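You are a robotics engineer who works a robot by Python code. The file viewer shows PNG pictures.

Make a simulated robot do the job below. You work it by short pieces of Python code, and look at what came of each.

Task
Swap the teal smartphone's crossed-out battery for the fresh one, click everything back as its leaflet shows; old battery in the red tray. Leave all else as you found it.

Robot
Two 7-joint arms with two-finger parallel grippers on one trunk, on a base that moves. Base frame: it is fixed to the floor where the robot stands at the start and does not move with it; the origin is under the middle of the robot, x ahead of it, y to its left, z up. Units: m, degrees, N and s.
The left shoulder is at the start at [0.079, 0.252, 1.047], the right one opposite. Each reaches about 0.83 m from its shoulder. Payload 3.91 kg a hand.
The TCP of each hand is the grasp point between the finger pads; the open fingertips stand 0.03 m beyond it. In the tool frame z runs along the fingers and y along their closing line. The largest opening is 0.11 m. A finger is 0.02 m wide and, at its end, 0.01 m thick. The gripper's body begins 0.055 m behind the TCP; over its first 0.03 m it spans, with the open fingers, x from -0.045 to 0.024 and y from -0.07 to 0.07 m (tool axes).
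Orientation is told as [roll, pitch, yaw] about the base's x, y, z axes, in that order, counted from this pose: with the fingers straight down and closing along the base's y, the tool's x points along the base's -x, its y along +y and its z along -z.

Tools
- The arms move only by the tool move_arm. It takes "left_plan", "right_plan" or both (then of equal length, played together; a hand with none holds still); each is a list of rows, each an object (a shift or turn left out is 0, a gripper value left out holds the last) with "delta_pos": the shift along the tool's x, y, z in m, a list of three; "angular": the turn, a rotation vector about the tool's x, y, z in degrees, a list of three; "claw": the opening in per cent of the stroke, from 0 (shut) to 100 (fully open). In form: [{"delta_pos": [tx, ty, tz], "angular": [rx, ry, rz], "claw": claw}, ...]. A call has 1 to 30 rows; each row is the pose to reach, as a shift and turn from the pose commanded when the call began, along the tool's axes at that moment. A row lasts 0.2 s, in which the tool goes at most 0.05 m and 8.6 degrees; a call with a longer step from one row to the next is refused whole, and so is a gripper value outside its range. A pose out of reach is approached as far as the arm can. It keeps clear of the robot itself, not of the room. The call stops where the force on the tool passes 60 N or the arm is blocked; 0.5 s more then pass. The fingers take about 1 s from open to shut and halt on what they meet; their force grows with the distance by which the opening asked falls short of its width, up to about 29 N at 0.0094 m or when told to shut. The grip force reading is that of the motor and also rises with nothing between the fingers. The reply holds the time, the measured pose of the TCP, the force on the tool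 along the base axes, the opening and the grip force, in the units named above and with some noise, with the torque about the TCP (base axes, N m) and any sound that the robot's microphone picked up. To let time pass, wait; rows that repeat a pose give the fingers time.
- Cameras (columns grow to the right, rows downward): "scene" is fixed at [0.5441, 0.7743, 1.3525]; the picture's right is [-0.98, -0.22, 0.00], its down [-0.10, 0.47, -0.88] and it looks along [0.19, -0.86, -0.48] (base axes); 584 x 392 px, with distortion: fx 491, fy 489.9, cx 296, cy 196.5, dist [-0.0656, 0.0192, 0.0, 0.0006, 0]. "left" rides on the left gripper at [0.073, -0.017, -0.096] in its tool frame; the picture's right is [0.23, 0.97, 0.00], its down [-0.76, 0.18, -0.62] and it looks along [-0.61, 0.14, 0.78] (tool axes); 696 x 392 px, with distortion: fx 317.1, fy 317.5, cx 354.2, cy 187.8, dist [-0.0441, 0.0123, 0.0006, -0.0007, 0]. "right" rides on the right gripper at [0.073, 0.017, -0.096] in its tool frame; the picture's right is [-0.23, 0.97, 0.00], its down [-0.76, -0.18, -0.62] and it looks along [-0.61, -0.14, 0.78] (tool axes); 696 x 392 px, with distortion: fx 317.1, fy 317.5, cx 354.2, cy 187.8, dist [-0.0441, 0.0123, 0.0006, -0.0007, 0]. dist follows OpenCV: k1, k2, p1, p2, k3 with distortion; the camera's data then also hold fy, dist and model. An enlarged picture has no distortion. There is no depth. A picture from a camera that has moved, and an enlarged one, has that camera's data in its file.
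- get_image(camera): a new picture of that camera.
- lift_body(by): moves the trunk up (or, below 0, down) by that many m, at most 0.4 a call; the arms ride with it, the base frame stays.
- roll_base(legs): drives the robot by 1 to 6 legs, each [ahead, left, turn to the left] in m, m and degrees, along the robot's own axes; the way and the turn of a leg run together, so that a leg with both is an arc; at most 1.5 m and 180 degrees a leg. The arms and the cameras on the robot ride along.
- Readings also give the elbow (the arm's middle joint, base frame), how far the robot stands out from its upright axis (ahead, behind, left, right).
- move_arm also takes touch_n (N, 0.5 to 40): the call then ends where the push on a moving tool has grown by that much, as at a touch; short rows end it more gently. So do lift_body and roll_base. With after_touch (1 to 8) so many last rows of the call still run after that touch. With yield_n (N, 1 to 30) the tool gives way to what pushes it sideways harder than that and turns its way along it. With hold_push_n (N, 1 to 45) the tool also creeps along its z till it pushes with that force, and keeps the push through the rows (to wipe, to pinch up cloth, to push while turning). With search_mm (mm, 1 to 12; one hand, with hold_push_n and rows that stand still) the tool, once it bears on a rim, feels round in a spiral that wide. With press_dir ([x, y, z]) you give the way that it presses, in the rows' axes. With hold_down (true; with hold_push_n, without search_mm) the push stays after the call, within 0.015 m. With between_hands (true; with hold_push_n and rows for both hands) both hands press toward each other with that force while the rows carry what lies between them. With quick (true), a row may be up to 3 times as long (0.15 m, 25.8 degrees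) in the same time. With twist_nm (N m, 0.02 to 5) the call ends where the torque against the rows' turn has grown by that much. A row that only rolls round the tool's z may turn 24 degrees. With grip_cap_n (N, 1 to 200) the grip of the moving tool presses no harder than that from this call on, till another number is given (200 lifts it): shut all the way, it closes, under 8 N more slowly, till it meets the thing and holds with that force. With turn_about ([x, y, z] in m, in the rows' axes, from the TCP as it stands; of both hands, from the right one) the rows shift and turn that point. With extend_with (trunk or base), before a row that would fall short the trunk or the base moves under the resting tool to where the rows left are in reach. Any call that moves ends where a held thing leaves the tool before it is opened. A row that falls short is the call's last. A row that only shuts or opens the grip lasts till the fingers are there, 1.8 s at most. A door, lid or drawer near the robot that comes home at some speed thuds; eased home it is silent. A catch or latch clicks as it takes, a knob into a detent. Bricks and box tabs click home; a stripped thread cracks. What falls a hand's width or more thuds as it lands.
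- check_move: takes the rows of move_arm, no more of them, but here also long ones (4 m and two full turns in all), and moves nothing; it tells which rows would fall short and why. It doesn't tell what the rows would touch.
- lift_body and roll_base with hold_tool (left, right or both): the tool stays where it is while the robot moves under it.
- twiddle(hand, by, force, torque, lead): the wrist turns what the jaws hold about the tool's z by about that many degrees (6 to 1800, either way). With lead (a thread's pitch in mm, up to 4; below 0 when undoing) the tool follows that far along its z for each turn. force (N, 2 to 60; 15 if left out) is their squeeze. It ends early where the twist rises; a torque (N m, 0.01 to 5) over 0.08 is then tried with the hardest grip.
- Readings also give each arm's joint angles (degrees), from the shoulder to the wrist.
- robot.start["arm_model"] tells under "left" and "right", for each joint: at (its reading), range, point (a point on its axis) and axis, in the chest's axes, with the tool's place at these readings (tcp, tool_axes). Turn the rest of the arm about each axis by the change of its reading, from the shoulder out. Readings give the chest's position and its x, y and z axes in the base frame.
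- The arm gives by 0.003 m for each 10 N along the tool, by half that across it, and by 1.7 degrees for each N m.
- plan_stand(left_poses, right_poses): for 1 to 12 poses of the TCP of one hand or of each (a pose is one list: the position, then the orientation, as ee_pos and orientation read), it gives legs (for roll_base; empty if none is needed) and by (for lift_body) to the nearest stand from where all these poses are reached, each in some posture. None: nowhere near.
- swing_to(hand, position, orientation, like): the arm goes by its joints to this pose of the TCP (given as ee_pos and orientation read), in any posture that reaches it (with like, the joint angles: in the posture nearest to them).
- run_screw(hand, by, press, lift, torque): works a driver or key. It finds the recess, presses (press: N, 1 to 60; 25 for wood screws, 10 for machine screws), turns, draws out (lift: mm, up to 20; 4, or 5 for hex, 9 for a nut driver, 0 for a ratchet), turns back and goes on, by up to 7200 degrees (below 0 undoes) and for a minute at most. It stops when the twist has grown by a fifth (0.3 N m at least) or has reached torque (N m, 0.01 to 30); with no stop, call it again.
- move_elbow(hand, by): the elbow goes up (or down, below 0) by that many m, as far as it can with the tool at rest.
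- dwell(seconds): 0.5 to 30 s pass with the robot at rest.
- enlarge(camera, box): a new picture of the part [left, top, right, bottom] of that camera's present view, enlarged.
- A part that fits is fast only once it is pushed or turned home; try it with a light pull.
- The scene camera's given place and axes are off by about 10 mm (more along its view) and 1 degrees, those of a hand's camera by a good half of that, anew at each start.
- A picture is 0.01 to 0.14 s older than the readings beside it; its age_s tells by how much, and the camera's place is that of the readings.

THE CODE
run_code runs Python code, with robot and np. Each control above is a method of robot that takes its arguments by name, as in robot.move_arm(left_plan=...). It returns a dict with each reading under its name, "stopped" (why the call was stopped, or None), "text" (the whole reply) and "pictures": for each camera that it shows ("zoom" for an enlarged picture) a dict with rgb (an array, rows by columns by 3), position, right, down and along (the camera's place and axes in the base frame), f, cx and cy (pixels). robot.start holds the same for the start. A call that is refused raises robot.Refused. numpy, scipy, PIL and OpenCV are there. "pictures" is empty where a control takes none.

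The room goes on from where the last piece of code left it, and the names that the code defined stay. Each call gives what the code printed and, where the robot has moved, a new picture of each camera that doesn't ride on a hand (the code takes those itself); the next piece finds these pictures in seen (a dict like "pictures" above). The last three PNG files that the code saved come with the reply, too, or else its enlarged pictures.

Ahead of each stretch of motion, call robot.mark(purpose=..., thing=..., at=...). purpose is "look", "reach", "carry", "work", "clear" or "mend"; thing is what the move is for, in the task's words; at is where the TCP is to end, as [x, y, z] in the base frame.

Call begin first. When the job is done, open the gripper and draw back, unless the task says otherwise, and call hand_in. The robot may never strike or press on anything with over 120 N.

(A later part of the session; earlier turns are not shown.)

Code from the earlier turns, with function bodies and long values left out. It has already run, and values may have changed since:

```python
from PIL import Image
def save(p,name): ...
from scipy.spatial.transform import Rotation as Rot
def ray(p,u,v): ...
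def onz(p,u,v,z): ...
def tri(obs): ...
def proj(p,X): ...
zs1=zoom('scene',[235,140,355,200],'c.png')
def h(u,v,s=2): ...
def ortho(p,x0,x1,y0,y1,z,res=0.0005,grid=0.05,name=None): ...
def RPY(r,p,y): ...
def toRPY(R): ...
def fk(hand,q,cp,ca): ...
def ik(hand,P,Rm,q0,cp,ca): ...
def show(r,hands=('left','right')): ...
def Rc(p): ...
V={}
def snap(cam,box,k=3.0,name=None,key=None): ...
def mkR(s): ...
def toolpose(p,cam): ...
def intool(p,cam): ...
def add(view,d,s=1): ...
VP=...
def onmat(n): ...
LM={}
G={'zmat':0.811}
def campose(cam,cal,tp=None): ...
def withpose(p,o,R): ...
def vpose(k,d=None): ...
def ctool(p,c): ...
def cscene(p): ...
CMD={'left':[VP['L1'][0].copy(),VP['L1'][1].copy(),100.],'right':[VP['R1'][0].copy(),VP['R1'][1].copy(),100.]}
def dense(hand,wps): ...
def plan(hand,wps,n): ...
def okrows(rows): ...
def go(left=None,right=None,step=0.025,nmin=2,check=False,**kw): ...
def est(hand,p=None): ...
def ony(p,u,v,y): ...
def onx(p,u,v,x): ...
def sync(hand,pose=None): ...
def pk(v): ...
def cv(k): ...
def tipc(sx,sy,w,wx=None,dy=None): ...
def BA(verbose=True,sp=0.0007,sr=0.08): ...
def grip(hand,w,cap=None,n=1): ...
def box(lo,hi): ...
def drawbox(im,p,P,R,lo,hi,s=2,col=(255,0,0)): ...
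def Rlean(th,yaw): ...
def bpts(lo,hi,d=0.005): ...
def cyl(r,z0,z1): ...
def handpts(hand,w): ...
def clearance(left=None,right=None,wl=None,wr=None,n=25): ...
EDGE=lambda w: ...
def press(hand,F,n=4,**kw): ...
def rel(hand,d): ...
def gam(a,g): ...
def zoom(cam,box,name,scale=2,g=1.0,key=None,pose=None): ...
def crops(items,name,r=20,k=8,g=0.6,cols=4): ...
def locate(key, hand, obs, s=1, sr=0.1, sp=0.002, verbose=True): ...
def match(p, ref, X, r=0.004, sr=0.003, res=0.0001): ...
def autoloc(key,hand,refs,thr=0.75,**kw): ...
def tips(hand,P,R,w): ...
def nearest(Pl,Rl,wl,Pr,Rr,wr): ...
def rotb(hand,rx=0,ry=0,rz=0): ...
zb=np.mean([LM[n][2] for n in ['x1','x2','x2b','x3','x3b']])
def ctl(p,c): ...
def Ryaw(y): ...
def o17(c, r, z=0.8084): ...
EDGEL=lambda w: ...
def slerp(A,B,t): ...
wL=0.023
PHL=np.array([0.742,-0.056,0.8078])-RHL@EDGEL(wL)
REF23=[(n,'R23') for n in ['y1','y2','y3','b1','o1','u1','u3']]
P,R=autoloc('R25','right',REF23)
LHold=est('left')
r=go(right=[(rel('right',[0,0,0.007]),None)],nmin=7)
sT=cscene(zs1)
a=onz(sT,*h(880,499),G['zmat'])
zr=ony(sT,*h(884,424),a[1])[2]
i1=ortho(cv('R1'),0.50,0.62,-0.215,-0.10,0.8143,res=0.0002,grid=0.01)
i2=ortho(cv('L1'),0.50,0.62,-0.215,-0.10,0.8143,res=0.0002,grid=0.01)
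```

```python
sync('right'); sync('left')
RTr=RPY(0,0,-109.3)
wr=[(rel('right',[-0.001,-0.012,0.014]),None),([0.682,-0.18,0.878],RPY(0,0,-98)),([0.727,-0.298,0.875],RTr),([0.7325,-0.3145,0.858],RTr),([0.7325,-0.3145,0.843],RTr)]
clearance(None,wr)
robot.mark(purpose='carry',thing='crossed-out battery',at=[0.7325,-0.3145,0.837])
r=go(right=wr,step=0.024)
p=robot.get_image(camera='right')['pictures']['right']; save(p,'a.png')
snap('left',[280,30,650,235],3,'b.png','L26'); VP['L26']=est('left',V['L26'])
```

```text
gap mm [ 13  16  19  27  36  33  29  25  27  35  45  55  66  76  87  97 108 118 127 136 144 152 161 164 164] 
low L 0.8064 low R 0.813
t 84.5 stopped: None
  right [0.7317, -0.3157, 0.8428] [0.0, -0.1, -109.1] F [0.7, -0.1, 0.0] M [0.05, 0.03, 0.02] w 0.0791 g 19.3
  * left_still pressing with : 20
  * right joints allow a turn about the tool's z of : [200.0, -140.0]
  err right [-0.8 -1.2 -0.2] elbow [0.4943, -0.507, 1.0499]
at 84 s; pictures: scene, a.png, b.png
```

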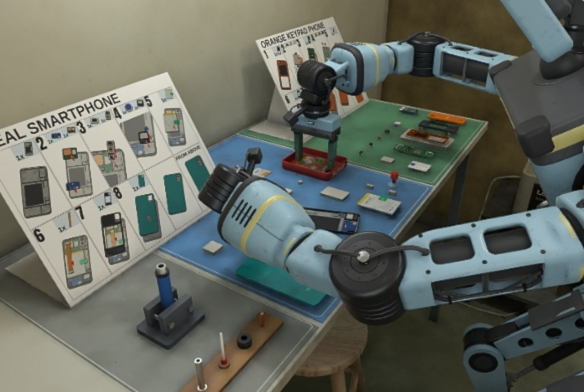

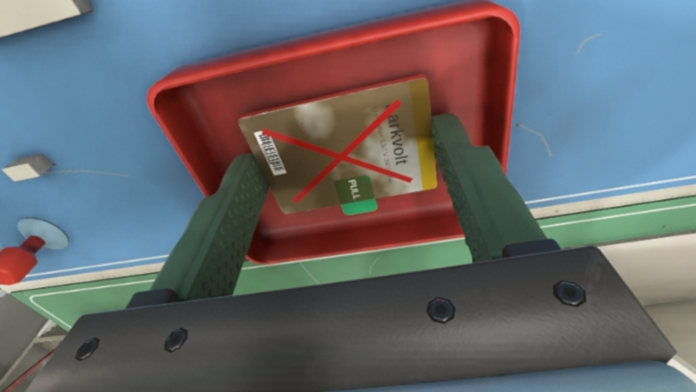

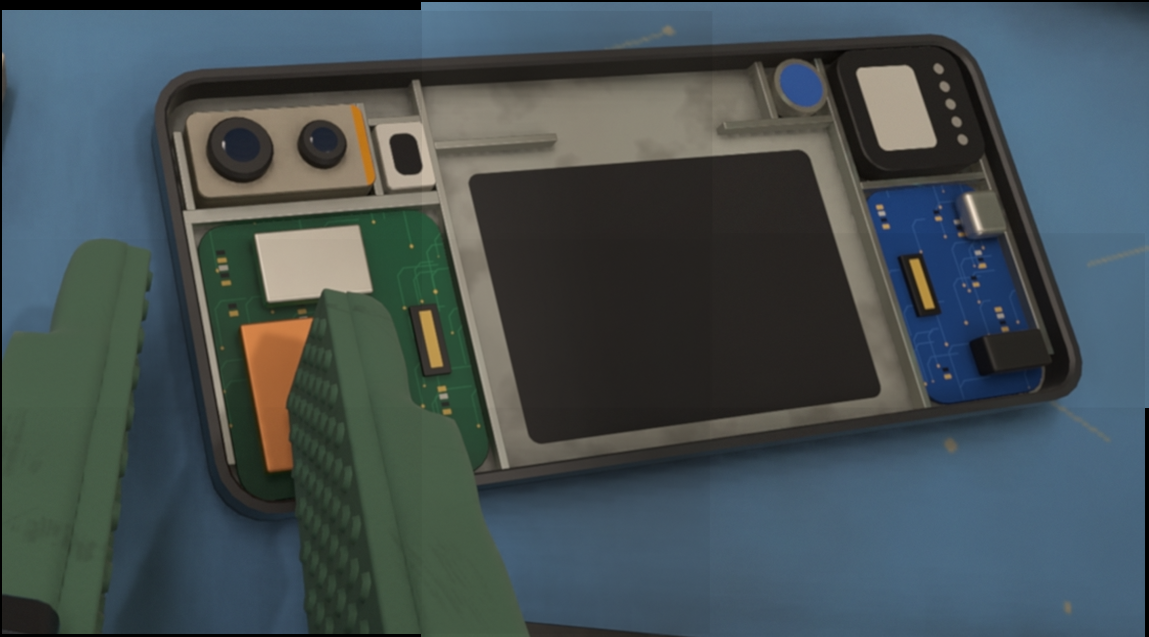

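```python
sync('right')
r=go(right=[(rel('right',[0,0,-0.009]),None)],nmin=4,touch_n=2)
robot.mark(purpose='clear',thing='crossed-out battery',at=[0.732,-0.315,0.865])
r=grip('right',0.088,cap=200)
sync('right')
TN=np.array([0.5605,-0.1579,0.8427]); RN=RPY(0,0,-107.8)
robot.mark(purpose='reach',thing='fresh battery',at=[float(a) for a in TN])
r=go(right=[(rel('right',[0,0,0.026]),None),([0.70,-0.286,0.878],None),([0.585,-0.18,0.872],RN),(TN+[0,0,0.014],RN),(TN+[0,0,0.005],RN)],step=0.026)
snap('right',[150,30,540,235],3,'a.png','R27'); VP['R27']=est('right',V['R27'])
zoom('scene',[270,135,370,200],'b.png');
```

```text
t 85.8 stopped: stopped in row 4 (right hand): the force on the tool changed by as much as was asked; the commanded pose now lies on the row's line, as far along as the tool got
  right [0.7318, -0.3143, 0.8377] [0.0, -0.1, -109.1] F [-0.2, -0.2, 1.5] M [-0.01, 0.04, 0.0] w 0.0791 g 19.4
  * left_still pressing with : 20
  * right joints allow a turn about the tool's z of : [190.0, -140.0]
  * stopped in row 4 (right hand) : the force on the tool changed by as much as was asked; the commanded pose now lies on the row's line, as far along as the tool got
  err right [0.7 1.3 3.6] elbow [0.4921, -0.5073, 1.0474]
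t 86.3 stopped: None
  right [0.7317, -0.314, 0.8374] [0.1, -0.1, -109.1] F [0.1, -0.4, 0.3] M [0.01, -0.01, -0.01] w 0.088 g 0.1
  * left_mean force : [-0.24, 0.25, 19.93]
  * left_still pressing with : 20
  * right_mean force : [0.38, 0.21, -0.01]
  * right joints allow a turn about the tool's z of : [190.0, -140.0]
t 88.9 stopped: None
  right [0.5621, -0.1564, 0.8485] [0.2, 0.0, -108.3] F [0.2, -1.0, 0.4] M [0.0, 0.0, -0.01] w 0.088 g 0.0
  * left_still pressing with : 20
  * right joints allow a turn about the tool's z of : [150.0, -180.0]
  err right [1.6 1.5 0.8] elbow [0.5256, -0.4635, 1.058]
at 89 s; pictures: scene, a.png, b.png
```

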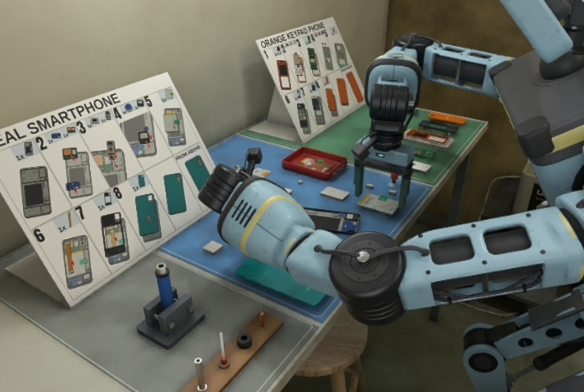

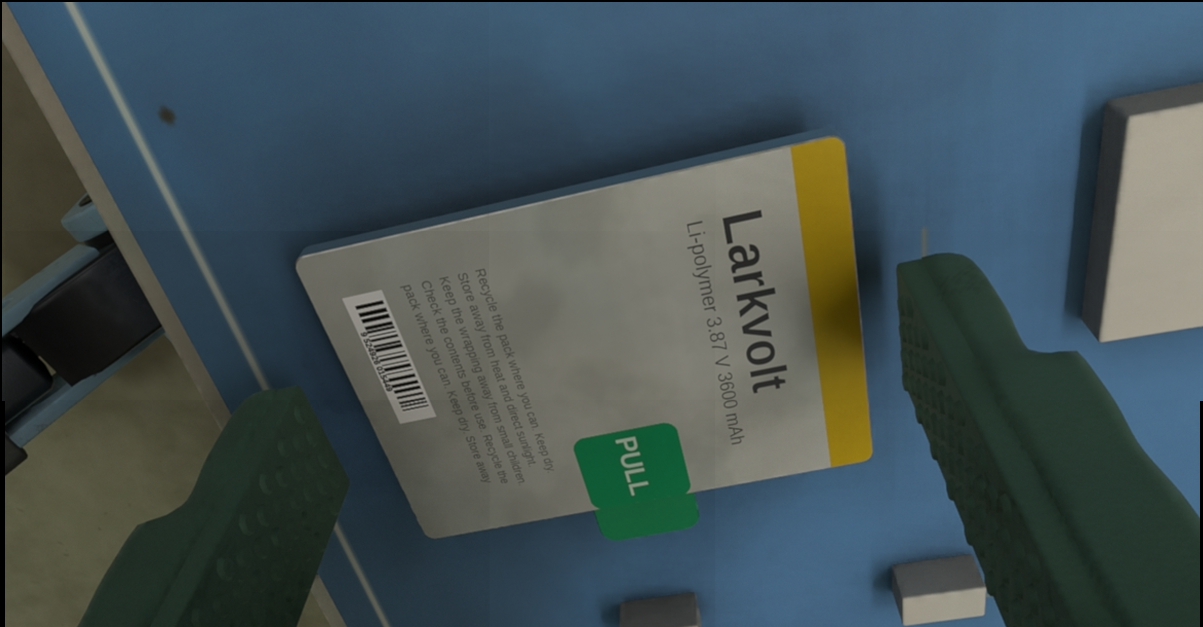

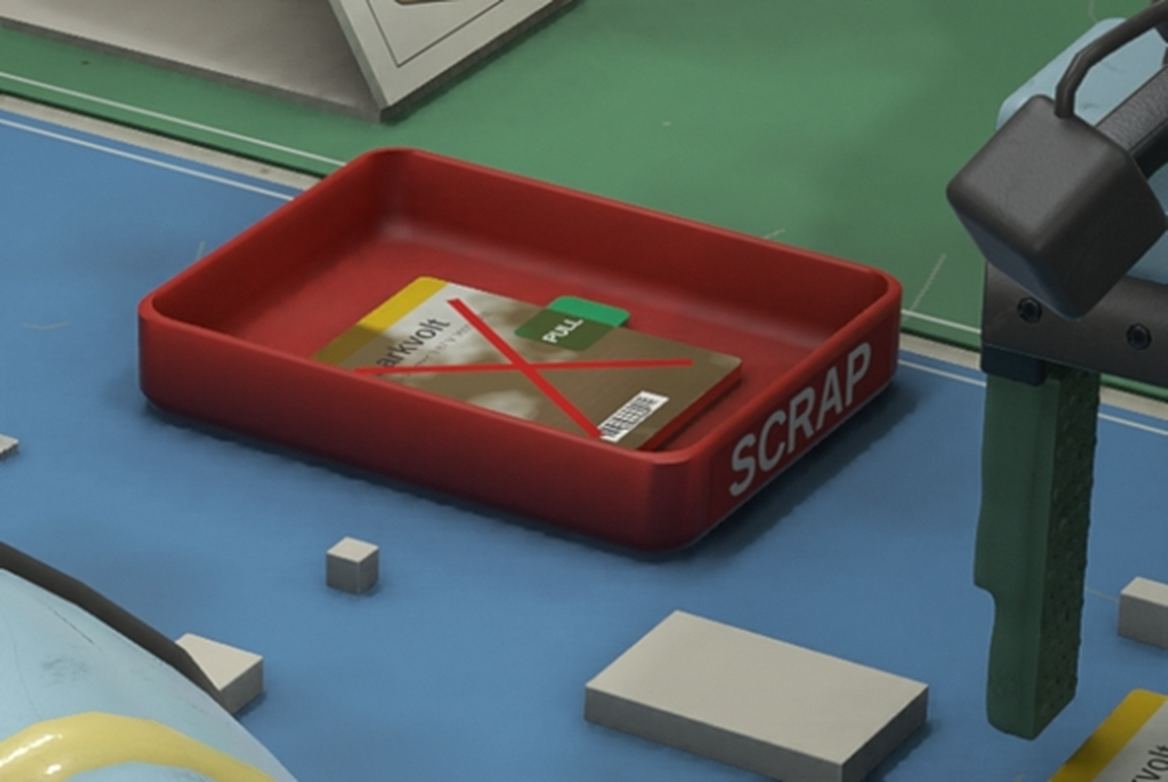

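```python
for n,uv in {'q1':(425,490),'q2':(400,495),'q3':(372,440),'q4':(626,545),'q5':(760,445),'q6':(724,470),'q7':(752,385)}.items(): LM[n]=onz(cv('R23'),*uv,zb)
REFQ=[('q%d'%i,'R23') for i in range(1,8)]
def virt(key,src,pose):
    V[key]=V[src]; VP[key]=pose
HB=vpose('R25')
def xf(A,B):  # the rigid move that takes pose A to pose B
    Rr=B[1]@A[1].T; return lambda X:(B[0]+Rr@(X[0]-A[0]),Rr@X[1])
virt('V27','R27',xf((TN,RN),HB)(VP['R27']))
P,R=autoloc('V27','right',REFQ,thr=0.6,sr=0.3); print(HB[0],toRPY(HB[1]))
Pw,Rw=locate('R27','right',[(V['R27'],n,uv) for n,uv in {'dot':(166,115),'B2':(1128,113),'B1':(1100,341)}.items()])
want=(np.array([0.6696,-0.0703,0.8368]),RPY(0,0,-91.05))
tg=xf((P,R),(Pw,Rw))(want); print(tg[0],toRPY(tg[1]))
```

```text
V27 [ 0.6693 -0.0696  0.8438] [  0.01   0.1  -91.18] d [-0.6 -0.6 -0. ] res 0.2 n 6
   [('q1', 0.79), ('q2', 0.88), ('q3', 0.75), ('q4', 0.9), ('q5', 0.98), ('q6', 0.4), ('q7', 0.79)]
[ 0.6695 -0.07    0.8366] [ -0.0406   0.0966 -91.0775]
R27 [ 0.5603 -0.1571  0.8496] [   0.22   -0.01 -108.19] d [-0.9 -0.1 -0.3] res 3.3 n 3
[ 0.5604 -0.1579  0.8426] [   0.2005   -0.1104 -108.0615]
at 89 s; pictures: none, as the robot has not moved
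```

```python
sync('right',(Pw,Rw))
r=go(right=[(tg[0]+[0,0,0.0002],tg[1],0.085)],nmin=3)
snap('right',[150,30,540,235],3,'a.png','R28'); VP['R28']=est('right',V['R28'])
W2V=xf((Pw,Rw),(P,R))
virt('V28','R28',W2V(VP['R28'])); P2,R2=autoloc('V28','right',REFQ,thr=0.6,sr=0.3); print(tips('right',P2,R2,0.08))
```

```text
t 90.0 stopped: None
  right [0.5607, -0.1587, 0.8414] [0.3, 0.0, -108.0] F [-0.3, -0.5, 0.4] M [-0.01, 0.01, 0.01] w 0.0852 g 0.1
  * left_still pressing with : 20
  * right joints allow a turn about the tool's z of : [150.0, -180.0]
  err right [ 0.3 -0.8 -1.4] elbow [0.5256, -0.4635, 1.0548]
V28 [ 0.6705 -0.0717  0.8355] [  0.11   0.11 -91.11] d [ 0.1 -0.9  0.2] res 0.0 n 6
   [('q1', 0.8), ('q2', 0.9), ('q3', 0.75), ('q4', 0.9), ('q5', 0.98), ('q6', 0.39), ('q7', 0.78)]
[np.float64(3.6), np.float64(3.56), np.float64(3.75), np.float64(3.71)]
at 90 s; pictures: scene, a.png
```

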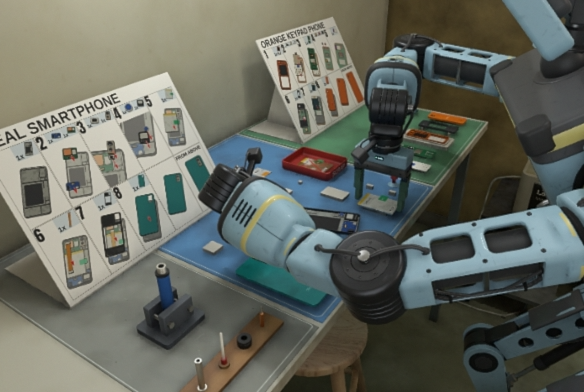

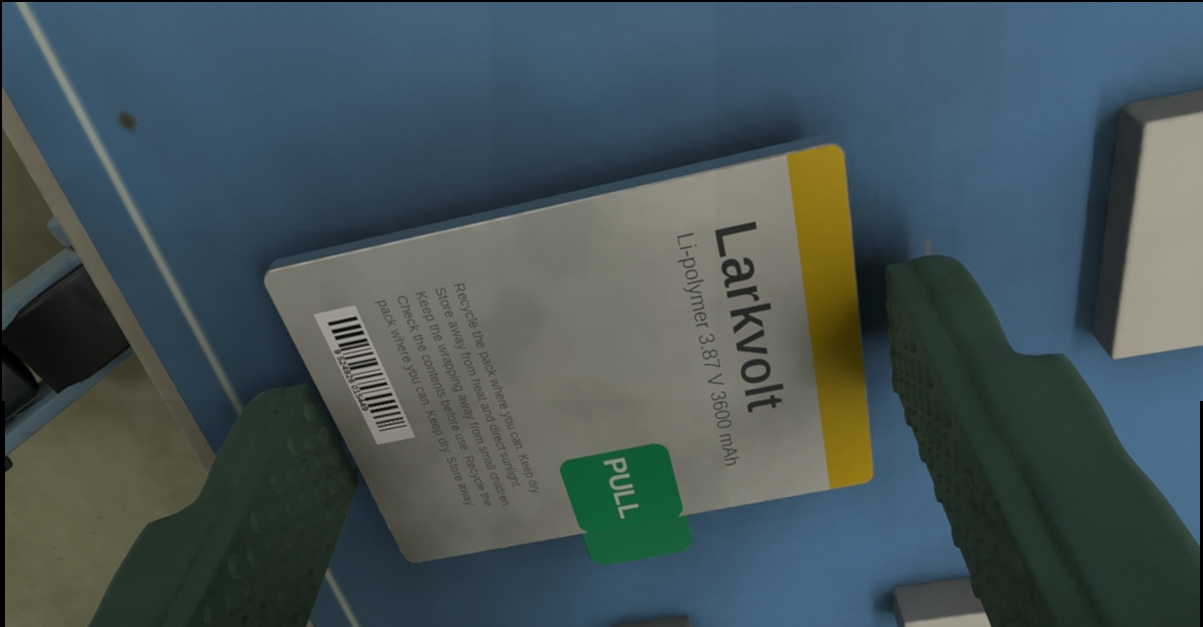

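```python
sync('right',VP['R28'])
r=go(right=[(rel('right',[-0.0003,0.0003,0.0010]),None)],nmin=1)
def seebat(k,name=None):
    snap('right',[150,30,540,235],3,name,'R'+k); VP['R'+k]=est('right',V['R'+k])
    virt('V'+k,'R'+k,W2V(VP['R'+k])); out=autoloc('V'+k,'right',REFQ,thr=0.6,sr=0.3); print(tips('right',*out,0.08)); return out
P2,R2=seebat('29')
if 4.3<np.mean(tips('right',P2,R2,0.08))<5.3:
    r=grip('right',0.069,cap=20)
    HN=seebat('30','a.png')
```

```text
t 90.6 stopped: None
  right [0.5607, -0.1586, 0.8433] [0.3, 0.1, -108.2] F [0.4, -0.8, 0.5] M [-0.01, 0.05, 0.02] w 0.0852 g 0.0
  * left_still pressing with : 20
  * right joints allow a turn about the tool's z of : [150.0, -180.0]
  err right [ 0.  -0.3  1.1] elbow [0.524, -0.4655, 1.0561]
V29 [ 0.6703 -0.0715  0.8373] [  0.04   0.16 -91.12] d [ 0.4 -0.6 -0.8] res 0.0 n 6
   [('q1', 0.81), ('q2', 0.91), ('q3', 0.76), ('q4', 0.9), ('q5', 0.98), ('q6', 0.39), ('q7', 0.78)]
[np.float64(5.41), np.float64(5.36), np.float64(5.47), np.float64(5.42)]
at 91 s; pictures: scene, 400_zoom.png, 401_zoom.png, 402_zoom.png
```

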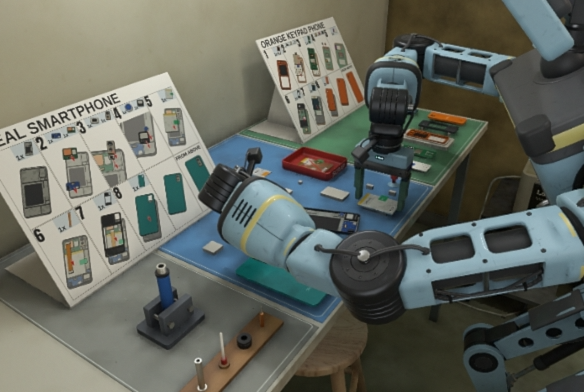

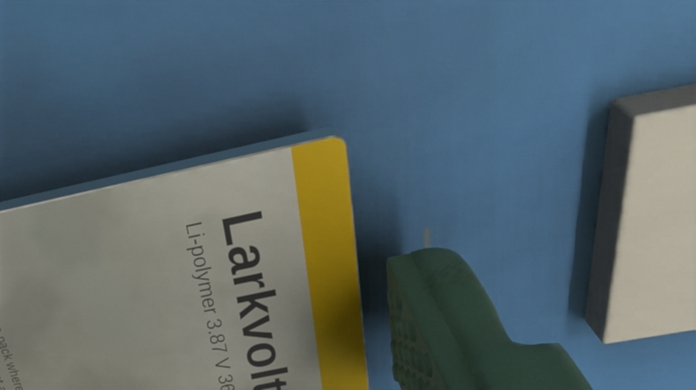

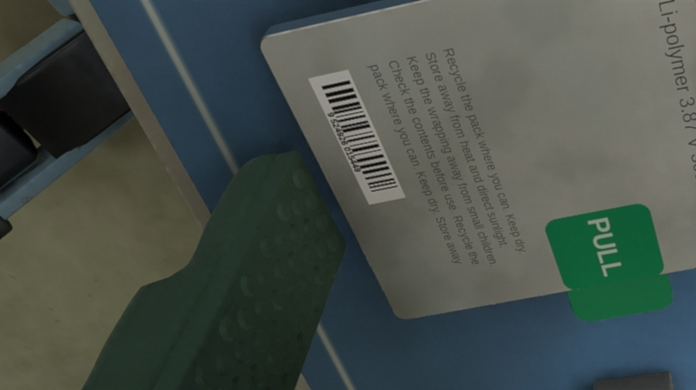

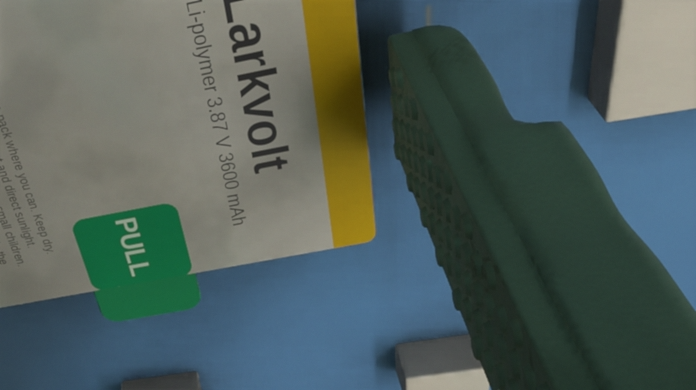

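```python
sync('right',VP['R29'])
r=robot.move_arm(right_plan=[{'delta_pos':[0,0,0.0003]},{'delta_pos':[0,0,0.0003]},{'delta_pos':[0,0,0.0003],'claw':0.069/0.0011}],grip_cap_n=20); show(r,['right']); CMD['right'][2]=0.069/0.0011
HN=seebat('30','a.png')
```

```text
t 91.9 stopped: None
  right [0.5613, -0.1575, 0.8423] [0.1, -0.2, -107.9] F [-0.2, 0.0, 0.0] M [-0.01, 0.01, 0.0] w 0.0791 g 16.5
  * left_mean force : [0.09, 0.15, 19.9]
  * left_still pressing with : 20
  * right_mean force : [0.1, -0.27, 0.16]
  * right joints allow a turn about the tool's z of : [150.0, -180.0]
V30 [ 0.6695 -0.0708  0.8367] [ -0.11  -0.02 -90.77] d [-0.8 -0.5  0.1] res 0.1 n 6
   [('q1', 0.81), ('q2', 0.93), ('q3', 0.78), ('q4', 0.9), ('q5', 0.97), ('q6', 0.39), ('q7', 0.79)]
[np.float64(4.84), np.float64(4.85), np.float64(4.68), np.float64(4.69)]
at 92 s; pictures: scene, a.png
```

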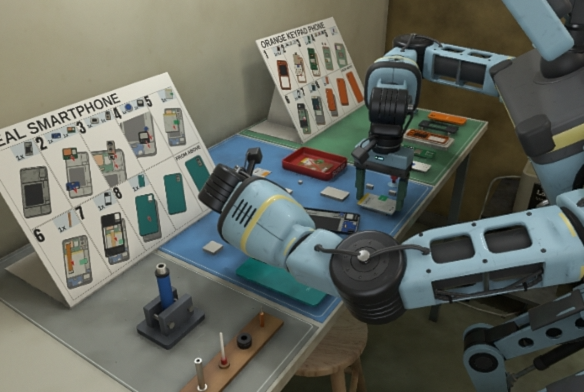

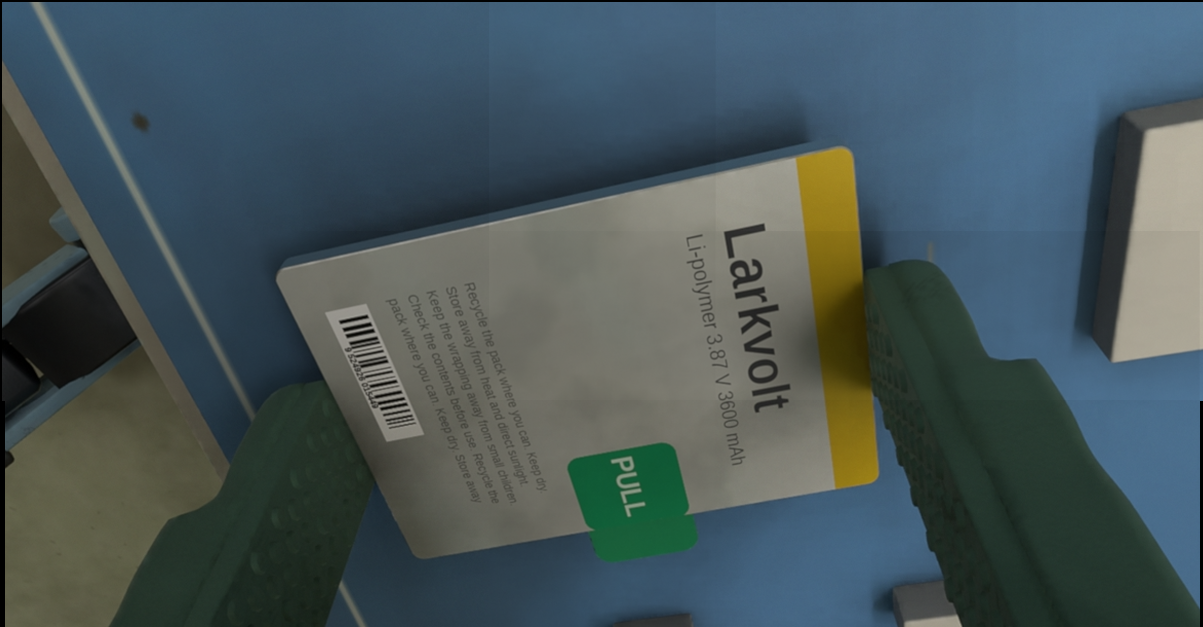

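```python
sync('right',VP['R30'])
wr=[(rel('right',[0.002,0.002,0.011]),None),([0.62,-0.11,0.863],RPY(0,0,-98)),(HN[0]+[-0.003,-0.002,0.017],HN[1]),(HN[0]+[0,0.0003,0.008],HN[1])]
clearance(None,wr)
robot.mark(purpose='carry',thing='fresh battery',at=[float(a) for a in HN[0]])
r=go(right=wr,step=0.016)
LM['kN']=onz(cv('R23'),305,455,0.8063); LM['kF']=onz(cv('R23'),904,320,0.8063); LM['ribF']=onz(cv('R23'),841,215,0.8065); LM['jack']=onz(cv('R23'),222,384,0.8075)
REFP=[(n,'R23') for n in ['b1','b2','o1','o4','u1','u3','kF']]
def seeph(k,name=None,hand='right',box=[150,30,540,235],refs=None):
    key=hand[0].upper()+k; snap(hand,box,3,name,key); VP[key]=est(hand,V[key]); return autoloc(key,hand,refs or REFP,sr=0.2)
def perr(A,B): print('to go mm',((B[0]-A[0])*1000).round(2),'deg',np.degrees(Rot.from_matrix(B[1]@A[1].T).as_rotvec()).round(2))
A=seeph('31','a.png'); perr(A,HN)
zoom('left',[280,30,640,232],'b.png',g=0.7);
```

```text
gap mm [116 118 117 115 112 108 104  99  93  88  84  79  74  70  66  61  55  48  41  34  28  24  20  17  14] 
low L 0.8064 low R 0.8122
t 94.3 stopped: None
  right [0.6709, -0.0708, 0.8437] [-0.1, -0.1, -90.8] F [0.3, -0.1, 0.0] M [0.03, 0.01, 0.0] w 0.0791 g 17.1
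  * left_still pressing with : 20
  * right joints allow a turn about the tool's z of : [190.0, -150.0]
  err right [ 1.4 -0.3 -1. ] elbow [0.5659, -0.361, 1.0547]
R31 [ 0.6701 -0.0705  0.8449] [ -0.06  -0.1  -90.77] d [-0.5  0.2  0.3] res 0.9 n 6
   [('b1', 0.92), ('b2', 0.95), ('o1', 0.99), ('o4', 0.93), ('u1', 0.99), ('u3', 0.39), ('kF', 0.91)]
to go mm [-0.59 -0.36 -8.2 ] deg [ 0.08  0.05 -0.  ]
at 94 s; pictures: scene, a.png, b.png
```

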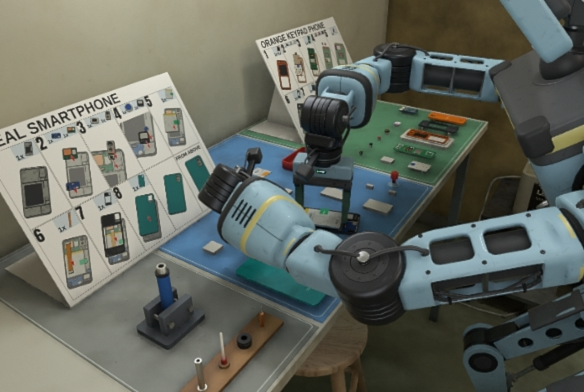

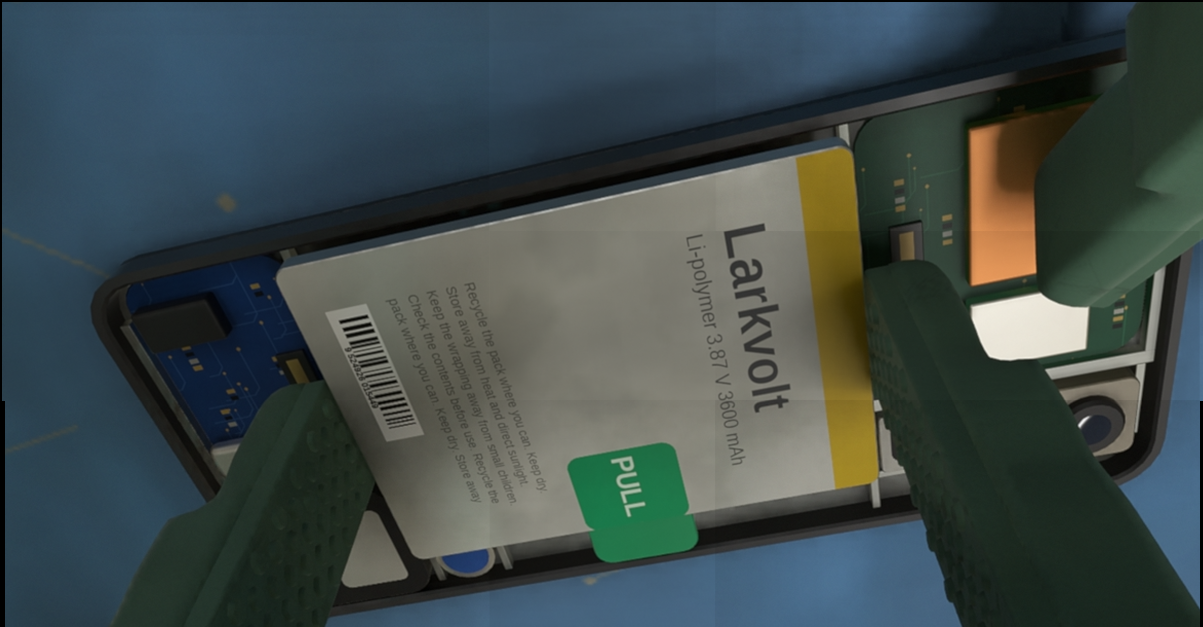

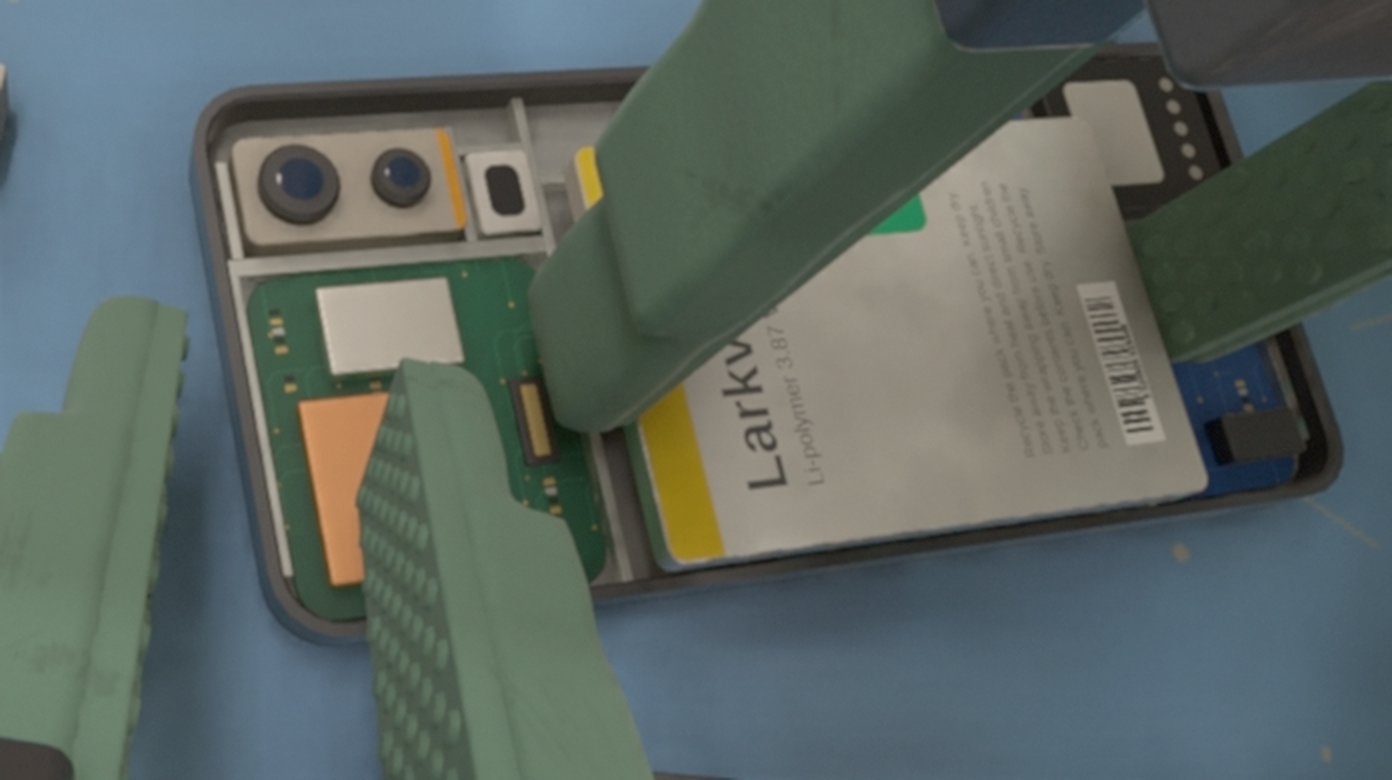

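```python
sync('right',A)
r=go(right=[(rel('right',[-0.0003,-0.0005,-0.0015]),None),(rel('right',[-0.0003,-0.0005,-0.0042]),None)],nmin=3,touch_n=2)
A=seeph('32','a.png'); perr(A,HN)
```

```text
t 95.2 stopped: None
  right [0.6696, -0.0714, 0.8412] [-0.2, -0.1, -90.8] F [-0.1, 0.7, -0.7] M [0.01, -0.01, 0.01] w 0.0791 g 17.2
  * left_still pressing with : 20
  * right joints allow a turn about the tool's z of : [180.0, -150.0]
  err right [-0.2 -0.4  0.5] elbow [0.5655, -0.3595, 1.0505]
R32 [ 0.6699 -0.0711  0.8408] [ -0.13  -0.14 -90.84] d [0.6 0.3 0.4] res 1.0 n 7
   [('b1', 0.94), ('b2', 0.95), ('o1', 0.99), ('o4', 0.93), ('u1', 0.99), ('u3', 0.96), ('kF', 0.83)]
to go mm [-0.36  0.3  -4.14] deg [ 0.11 -0.03  0.07]
at 95 s; pictures: scene, a.png
```

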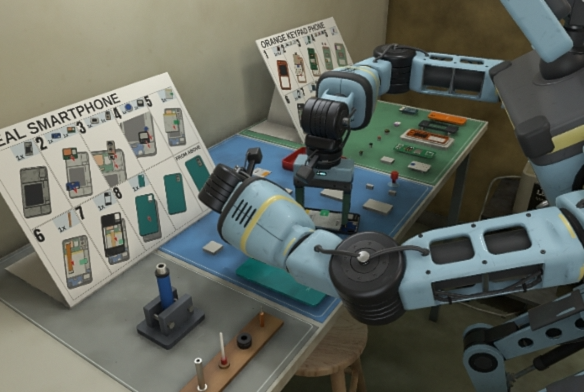

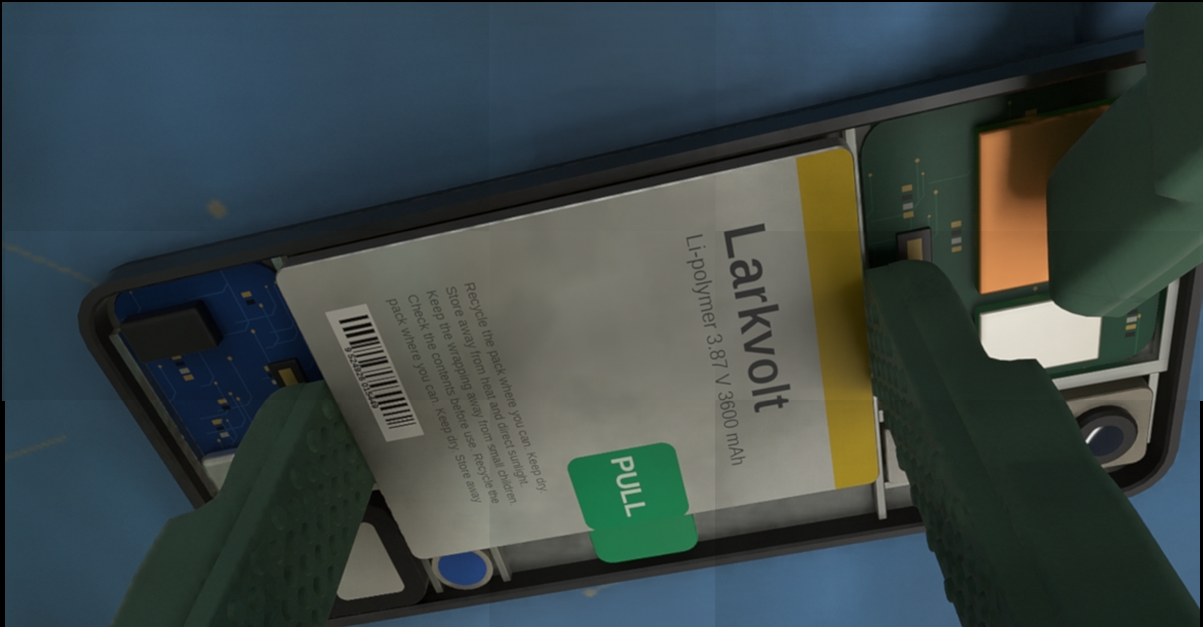

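```python
sync('right',A)
r=go(right=[(rel('right',[-0.0002,0.0001,-0.001]),None),(rel('right',[-0.0002,0.0001,-0.0065]),None)],nmin=5,touch_n=3)
A=seeph('33','a.png'); perr(A,HN)
virt('V33','R33',A); B=autoloc('V33','right',REFQ,thr=0.6,sr=0.3); perr(A,B)
```

```text
t 96.6 stopped: stopped in row 4 (right hand): the force on the tool changed by as much as was asked; the commanded pose now lies on the row's line, as far along as the tool got
  right [0.6694, -0.0725, 0.8371] [-0.2, -0.1, -90.8] F [-0.6, -0.3, -1.1] M [-0.02, -0.03, 0.01] w 0.0791 g 17.1
  * left_still pressing with : 20
  * right joints allow a turn about the tool's z of : [180.0, -150.0]
  * stopped in row 4 (right hand) : the force on the tool changed by as much as was asked; the commanded pose now lies on the row's line, as far along as the tool got
  err right [-0.3 -1.5  2.8] elbow [0.5654, -0.3585, 1.0511]
R33 [ 0.6691 -0.0714  0.8381] [ -0.12  -0.13 -90.81] d [0.2 0.5 0.5] res 1.1 n 7
   [('b1', 0.95), ('b2', 0.94), ('o1', 0.99), ('o4', 0.92), ('u1', 0.99), ('u3', 0.97), ('kF', 0.77)]
to go mm [ 0.44  0.54 -1.47] deg [ 0.11 -0.01  0.03]
V33 [ 0.6695 -0.0709  0.8364] [ -0.12  -0.05 -90.81] d [ 0.4  0.4 -1.7] res 0.5 n 6
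   [('q1', 0.7), ('q2', 0.86), ('q3', 0.74), ('q4', 0.91), ('q5', 0.99), ('q6', 0.27), ('q7', 0.79)]
to go mm [ 0.43  0.45 -1.69] deg [ 0.08  0.   -0.  ]
at 97 s; pictures: scene, a.png
```

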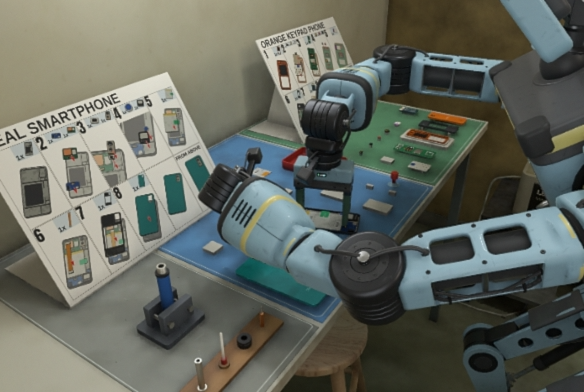

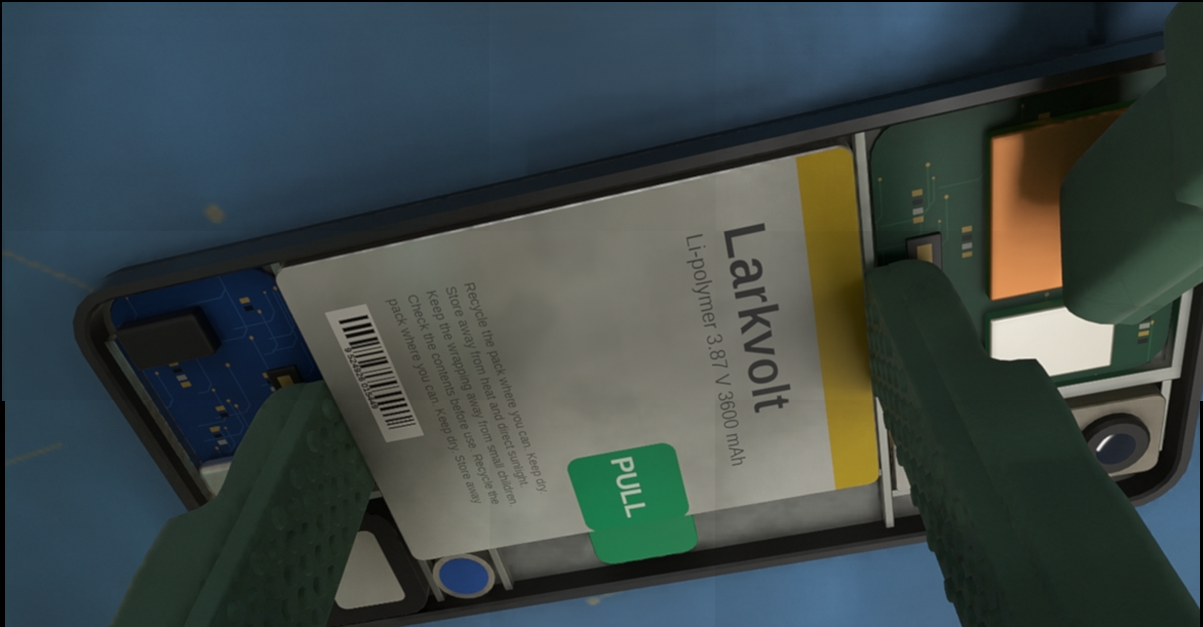

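```python
sync('right',A)
robot.mark(purpose='work',thing='fresh battery',at=[float(a) for a in B[0]])
d=[float(a) for a in A[1].T@np.array([0.0003,0.0003,-0.001])]
r=robot.move_arm(right_plan=[{'delta_pos':d}]*6,hold_push_n=10); show(r)
A=seeph('34','a.png')
virt('V34','R34',A); B=autoloc('V34','right',REFQ,thr=0.6,sr=0.3); perr(A,B)
zoom('left',[280,30,640,232],'b.png',g=0.7);
```

```text
t 97.9 stopped: None
  left [0.7607, -0.0468, 0.8331] [-0.7, 51.2, 70.2] F [0.5, 0.3, 19.8] M [-0.26, 0.32, -0.04] w 0.0231 g 0.1
  right [0.6692, -0.0703, 0.8357] [0.0, 0.0, -90.8] F [0.8, 0.5, 8.4] M [-0.03, 0.07, 0.0] w 0.0791 g 17.0
  * left_mean force : [0.38, -0.44, 19.36]
  * left_still pressing with : 20
  * right_mean force : [-0.25, -0.24, 10.05]
  * right joints allow a turn about the tool's z of : [180.0, -150.0]
R34 [ 0.6692 -0.0708  0.8366] [  0.05  -0.01 -90.8 ] d [ 0.3 -0.4  0.6] res 1.2 n 6
   [('b1', 0.96), ('b2', 0.94), ('o1', 0.99), ('o4', 0.92), ('u1', 0.98), ('u3', 0.98), ('kF', 0.63)]
V34 [ 0.6694 -0.0709  0.8365] [  0.04   0.05 -90.8 ] d [ 0.2 -0.1 -0.1] res 0.4 n 6
   [('q1', 0.71), ('q2', 0.88), ('q3', 0.75), ('q4', 0.92), ('q5', 0.99), ('q6', 0.24), ('q7', 0.78)]
to go mm [ 0.21 -0.08 -0.09] deg [0.06 0.01 0.  ]
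at 98 s; pictures: scene, a.png, b.png
```

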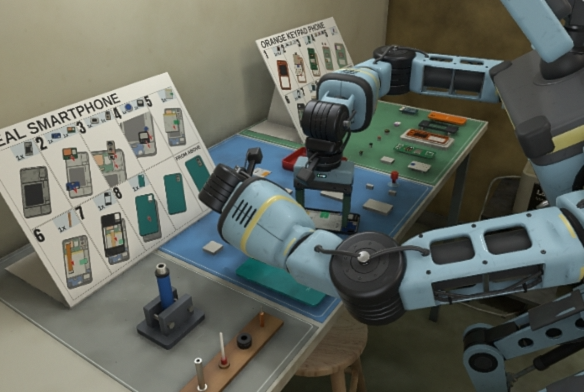

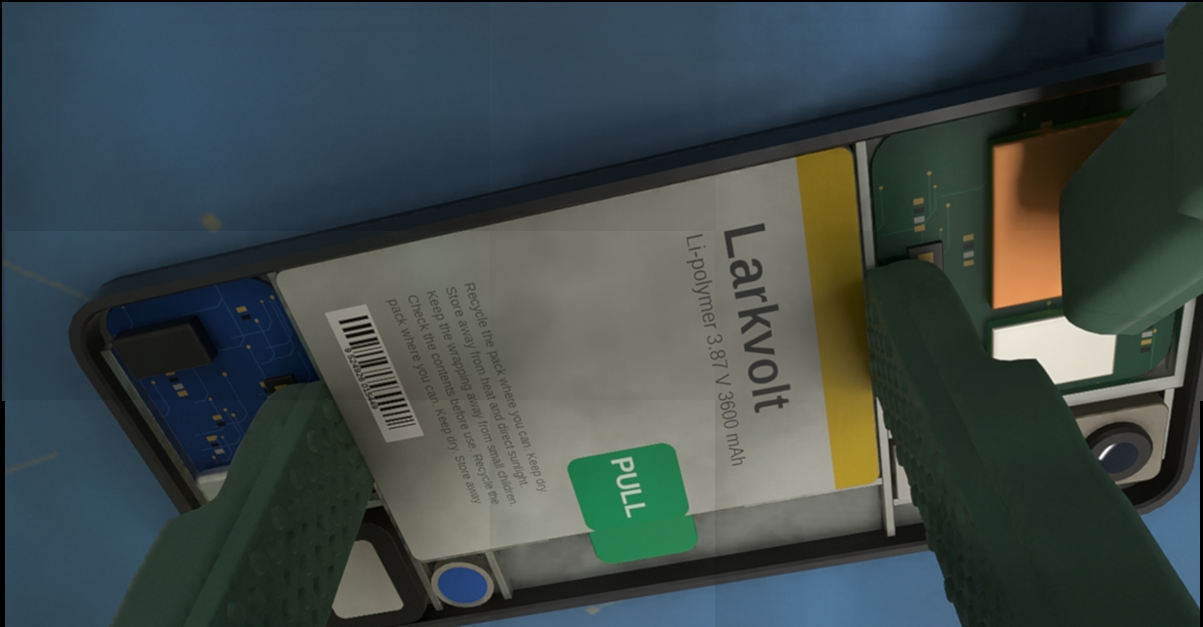

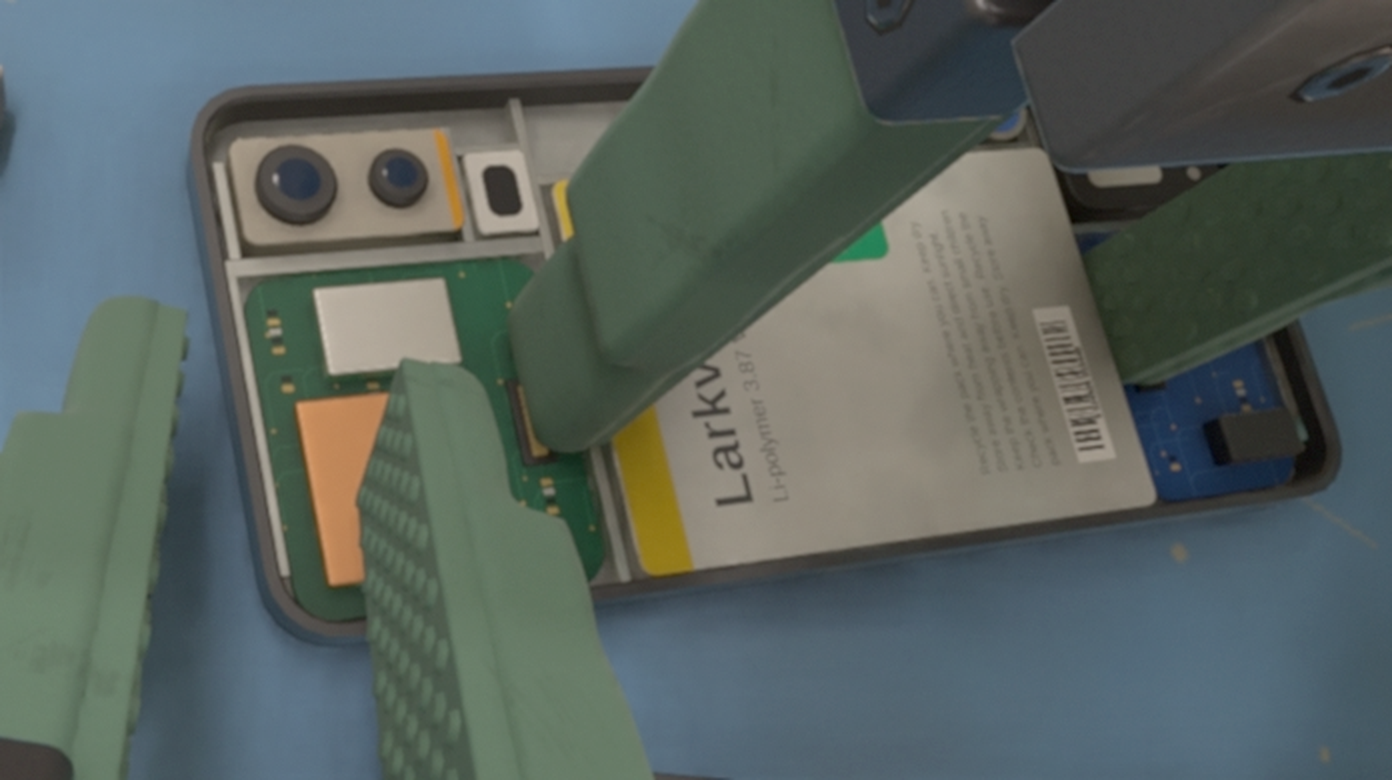

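```python
robot.mark(purpose='clear',thing='smartphone body',at=[0.765,-0.04,0.852])
CMD['left'][0]=LHold[0]-[0,0,0.012]; CMD['left'][1]=LHold[1]
r=go(left=[(rel('left',[0,0,0.018]),None),(rel('left',[0.003,0.007,0.029]),None)],step=0.01)
robot.mark(purpose='work',thing='fresh battery (light pull)',at=[0.6693,-0.0708,0.839])
sync('right',A)
r=go(right=[(rel('right',[0,0,0.006]),None)],nmin=5)
A=seeph('35','a.png')
virt('V35','R35',A); B=autoloc('V35','right',REFQ,thr=0.6,sr=0.3); perr(A,B)
zoom('scene',[295,190,375,243],'b.png',g=0.7);
```

```text
t 99.7 stopped: None
  left [0.7651, -0.0377, 0.8509] [-0.5, 50.0, 70.4] F [0.6, -0.1, 0.0] M [0.0, 0.0, 0.0] w 0.0234 g 0.1
  * left joints allow a turn about the tool's z of : [100.0, -280.0]
  err left [ 0.3  3.6 -1.1] elbow [0.5519, 0.2681, 0.9562]
t 101.6 stopped: None
  right [0.6682, -0.0713, 0.837] [-0.2, -0.1, -90.7] F [0.5, 0.1, -0.6] M [0.01, -0.01, 0.01] w 0.0791 g 17.5
  * right joints allow a turn about the tool's z of : [180.0, -150.0]
  err right [-1.  -0.5 -5.6] elbow [0.565, -0.3586, 1.0495]
R35 [ 0.6692 -0.0713  0.8377] [ -0.13  -0.16 -90.71] d [ 0.5  0.8 -0.2] res 1.0 n 6
   [('b1', 0.96), ('b2', 0.96), ('o1', 0.91), ('o4', 0.93), ('u1', 0.99), ('u3', 0.98), ('kF', 0.74)]
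V35 [ 0.6695 -0.0708  0.8365] [ -0.06  -0.13 -90.82] d [ 0.3  0.5 -1.3] res 0.1 n 6
   [('q1', 0.72), ('q2', 0.88), ('q3', 0.76), ('q4', 0.91), ('q5', 0.99), ('q6', 0.25), ('q7', 0.79)]
to go mm [ 0.33  0.49 -1.3 ] deg [ 0.02 -0.07 -0.11]
at 102 s; pictures: scene, a.png, b.png
```

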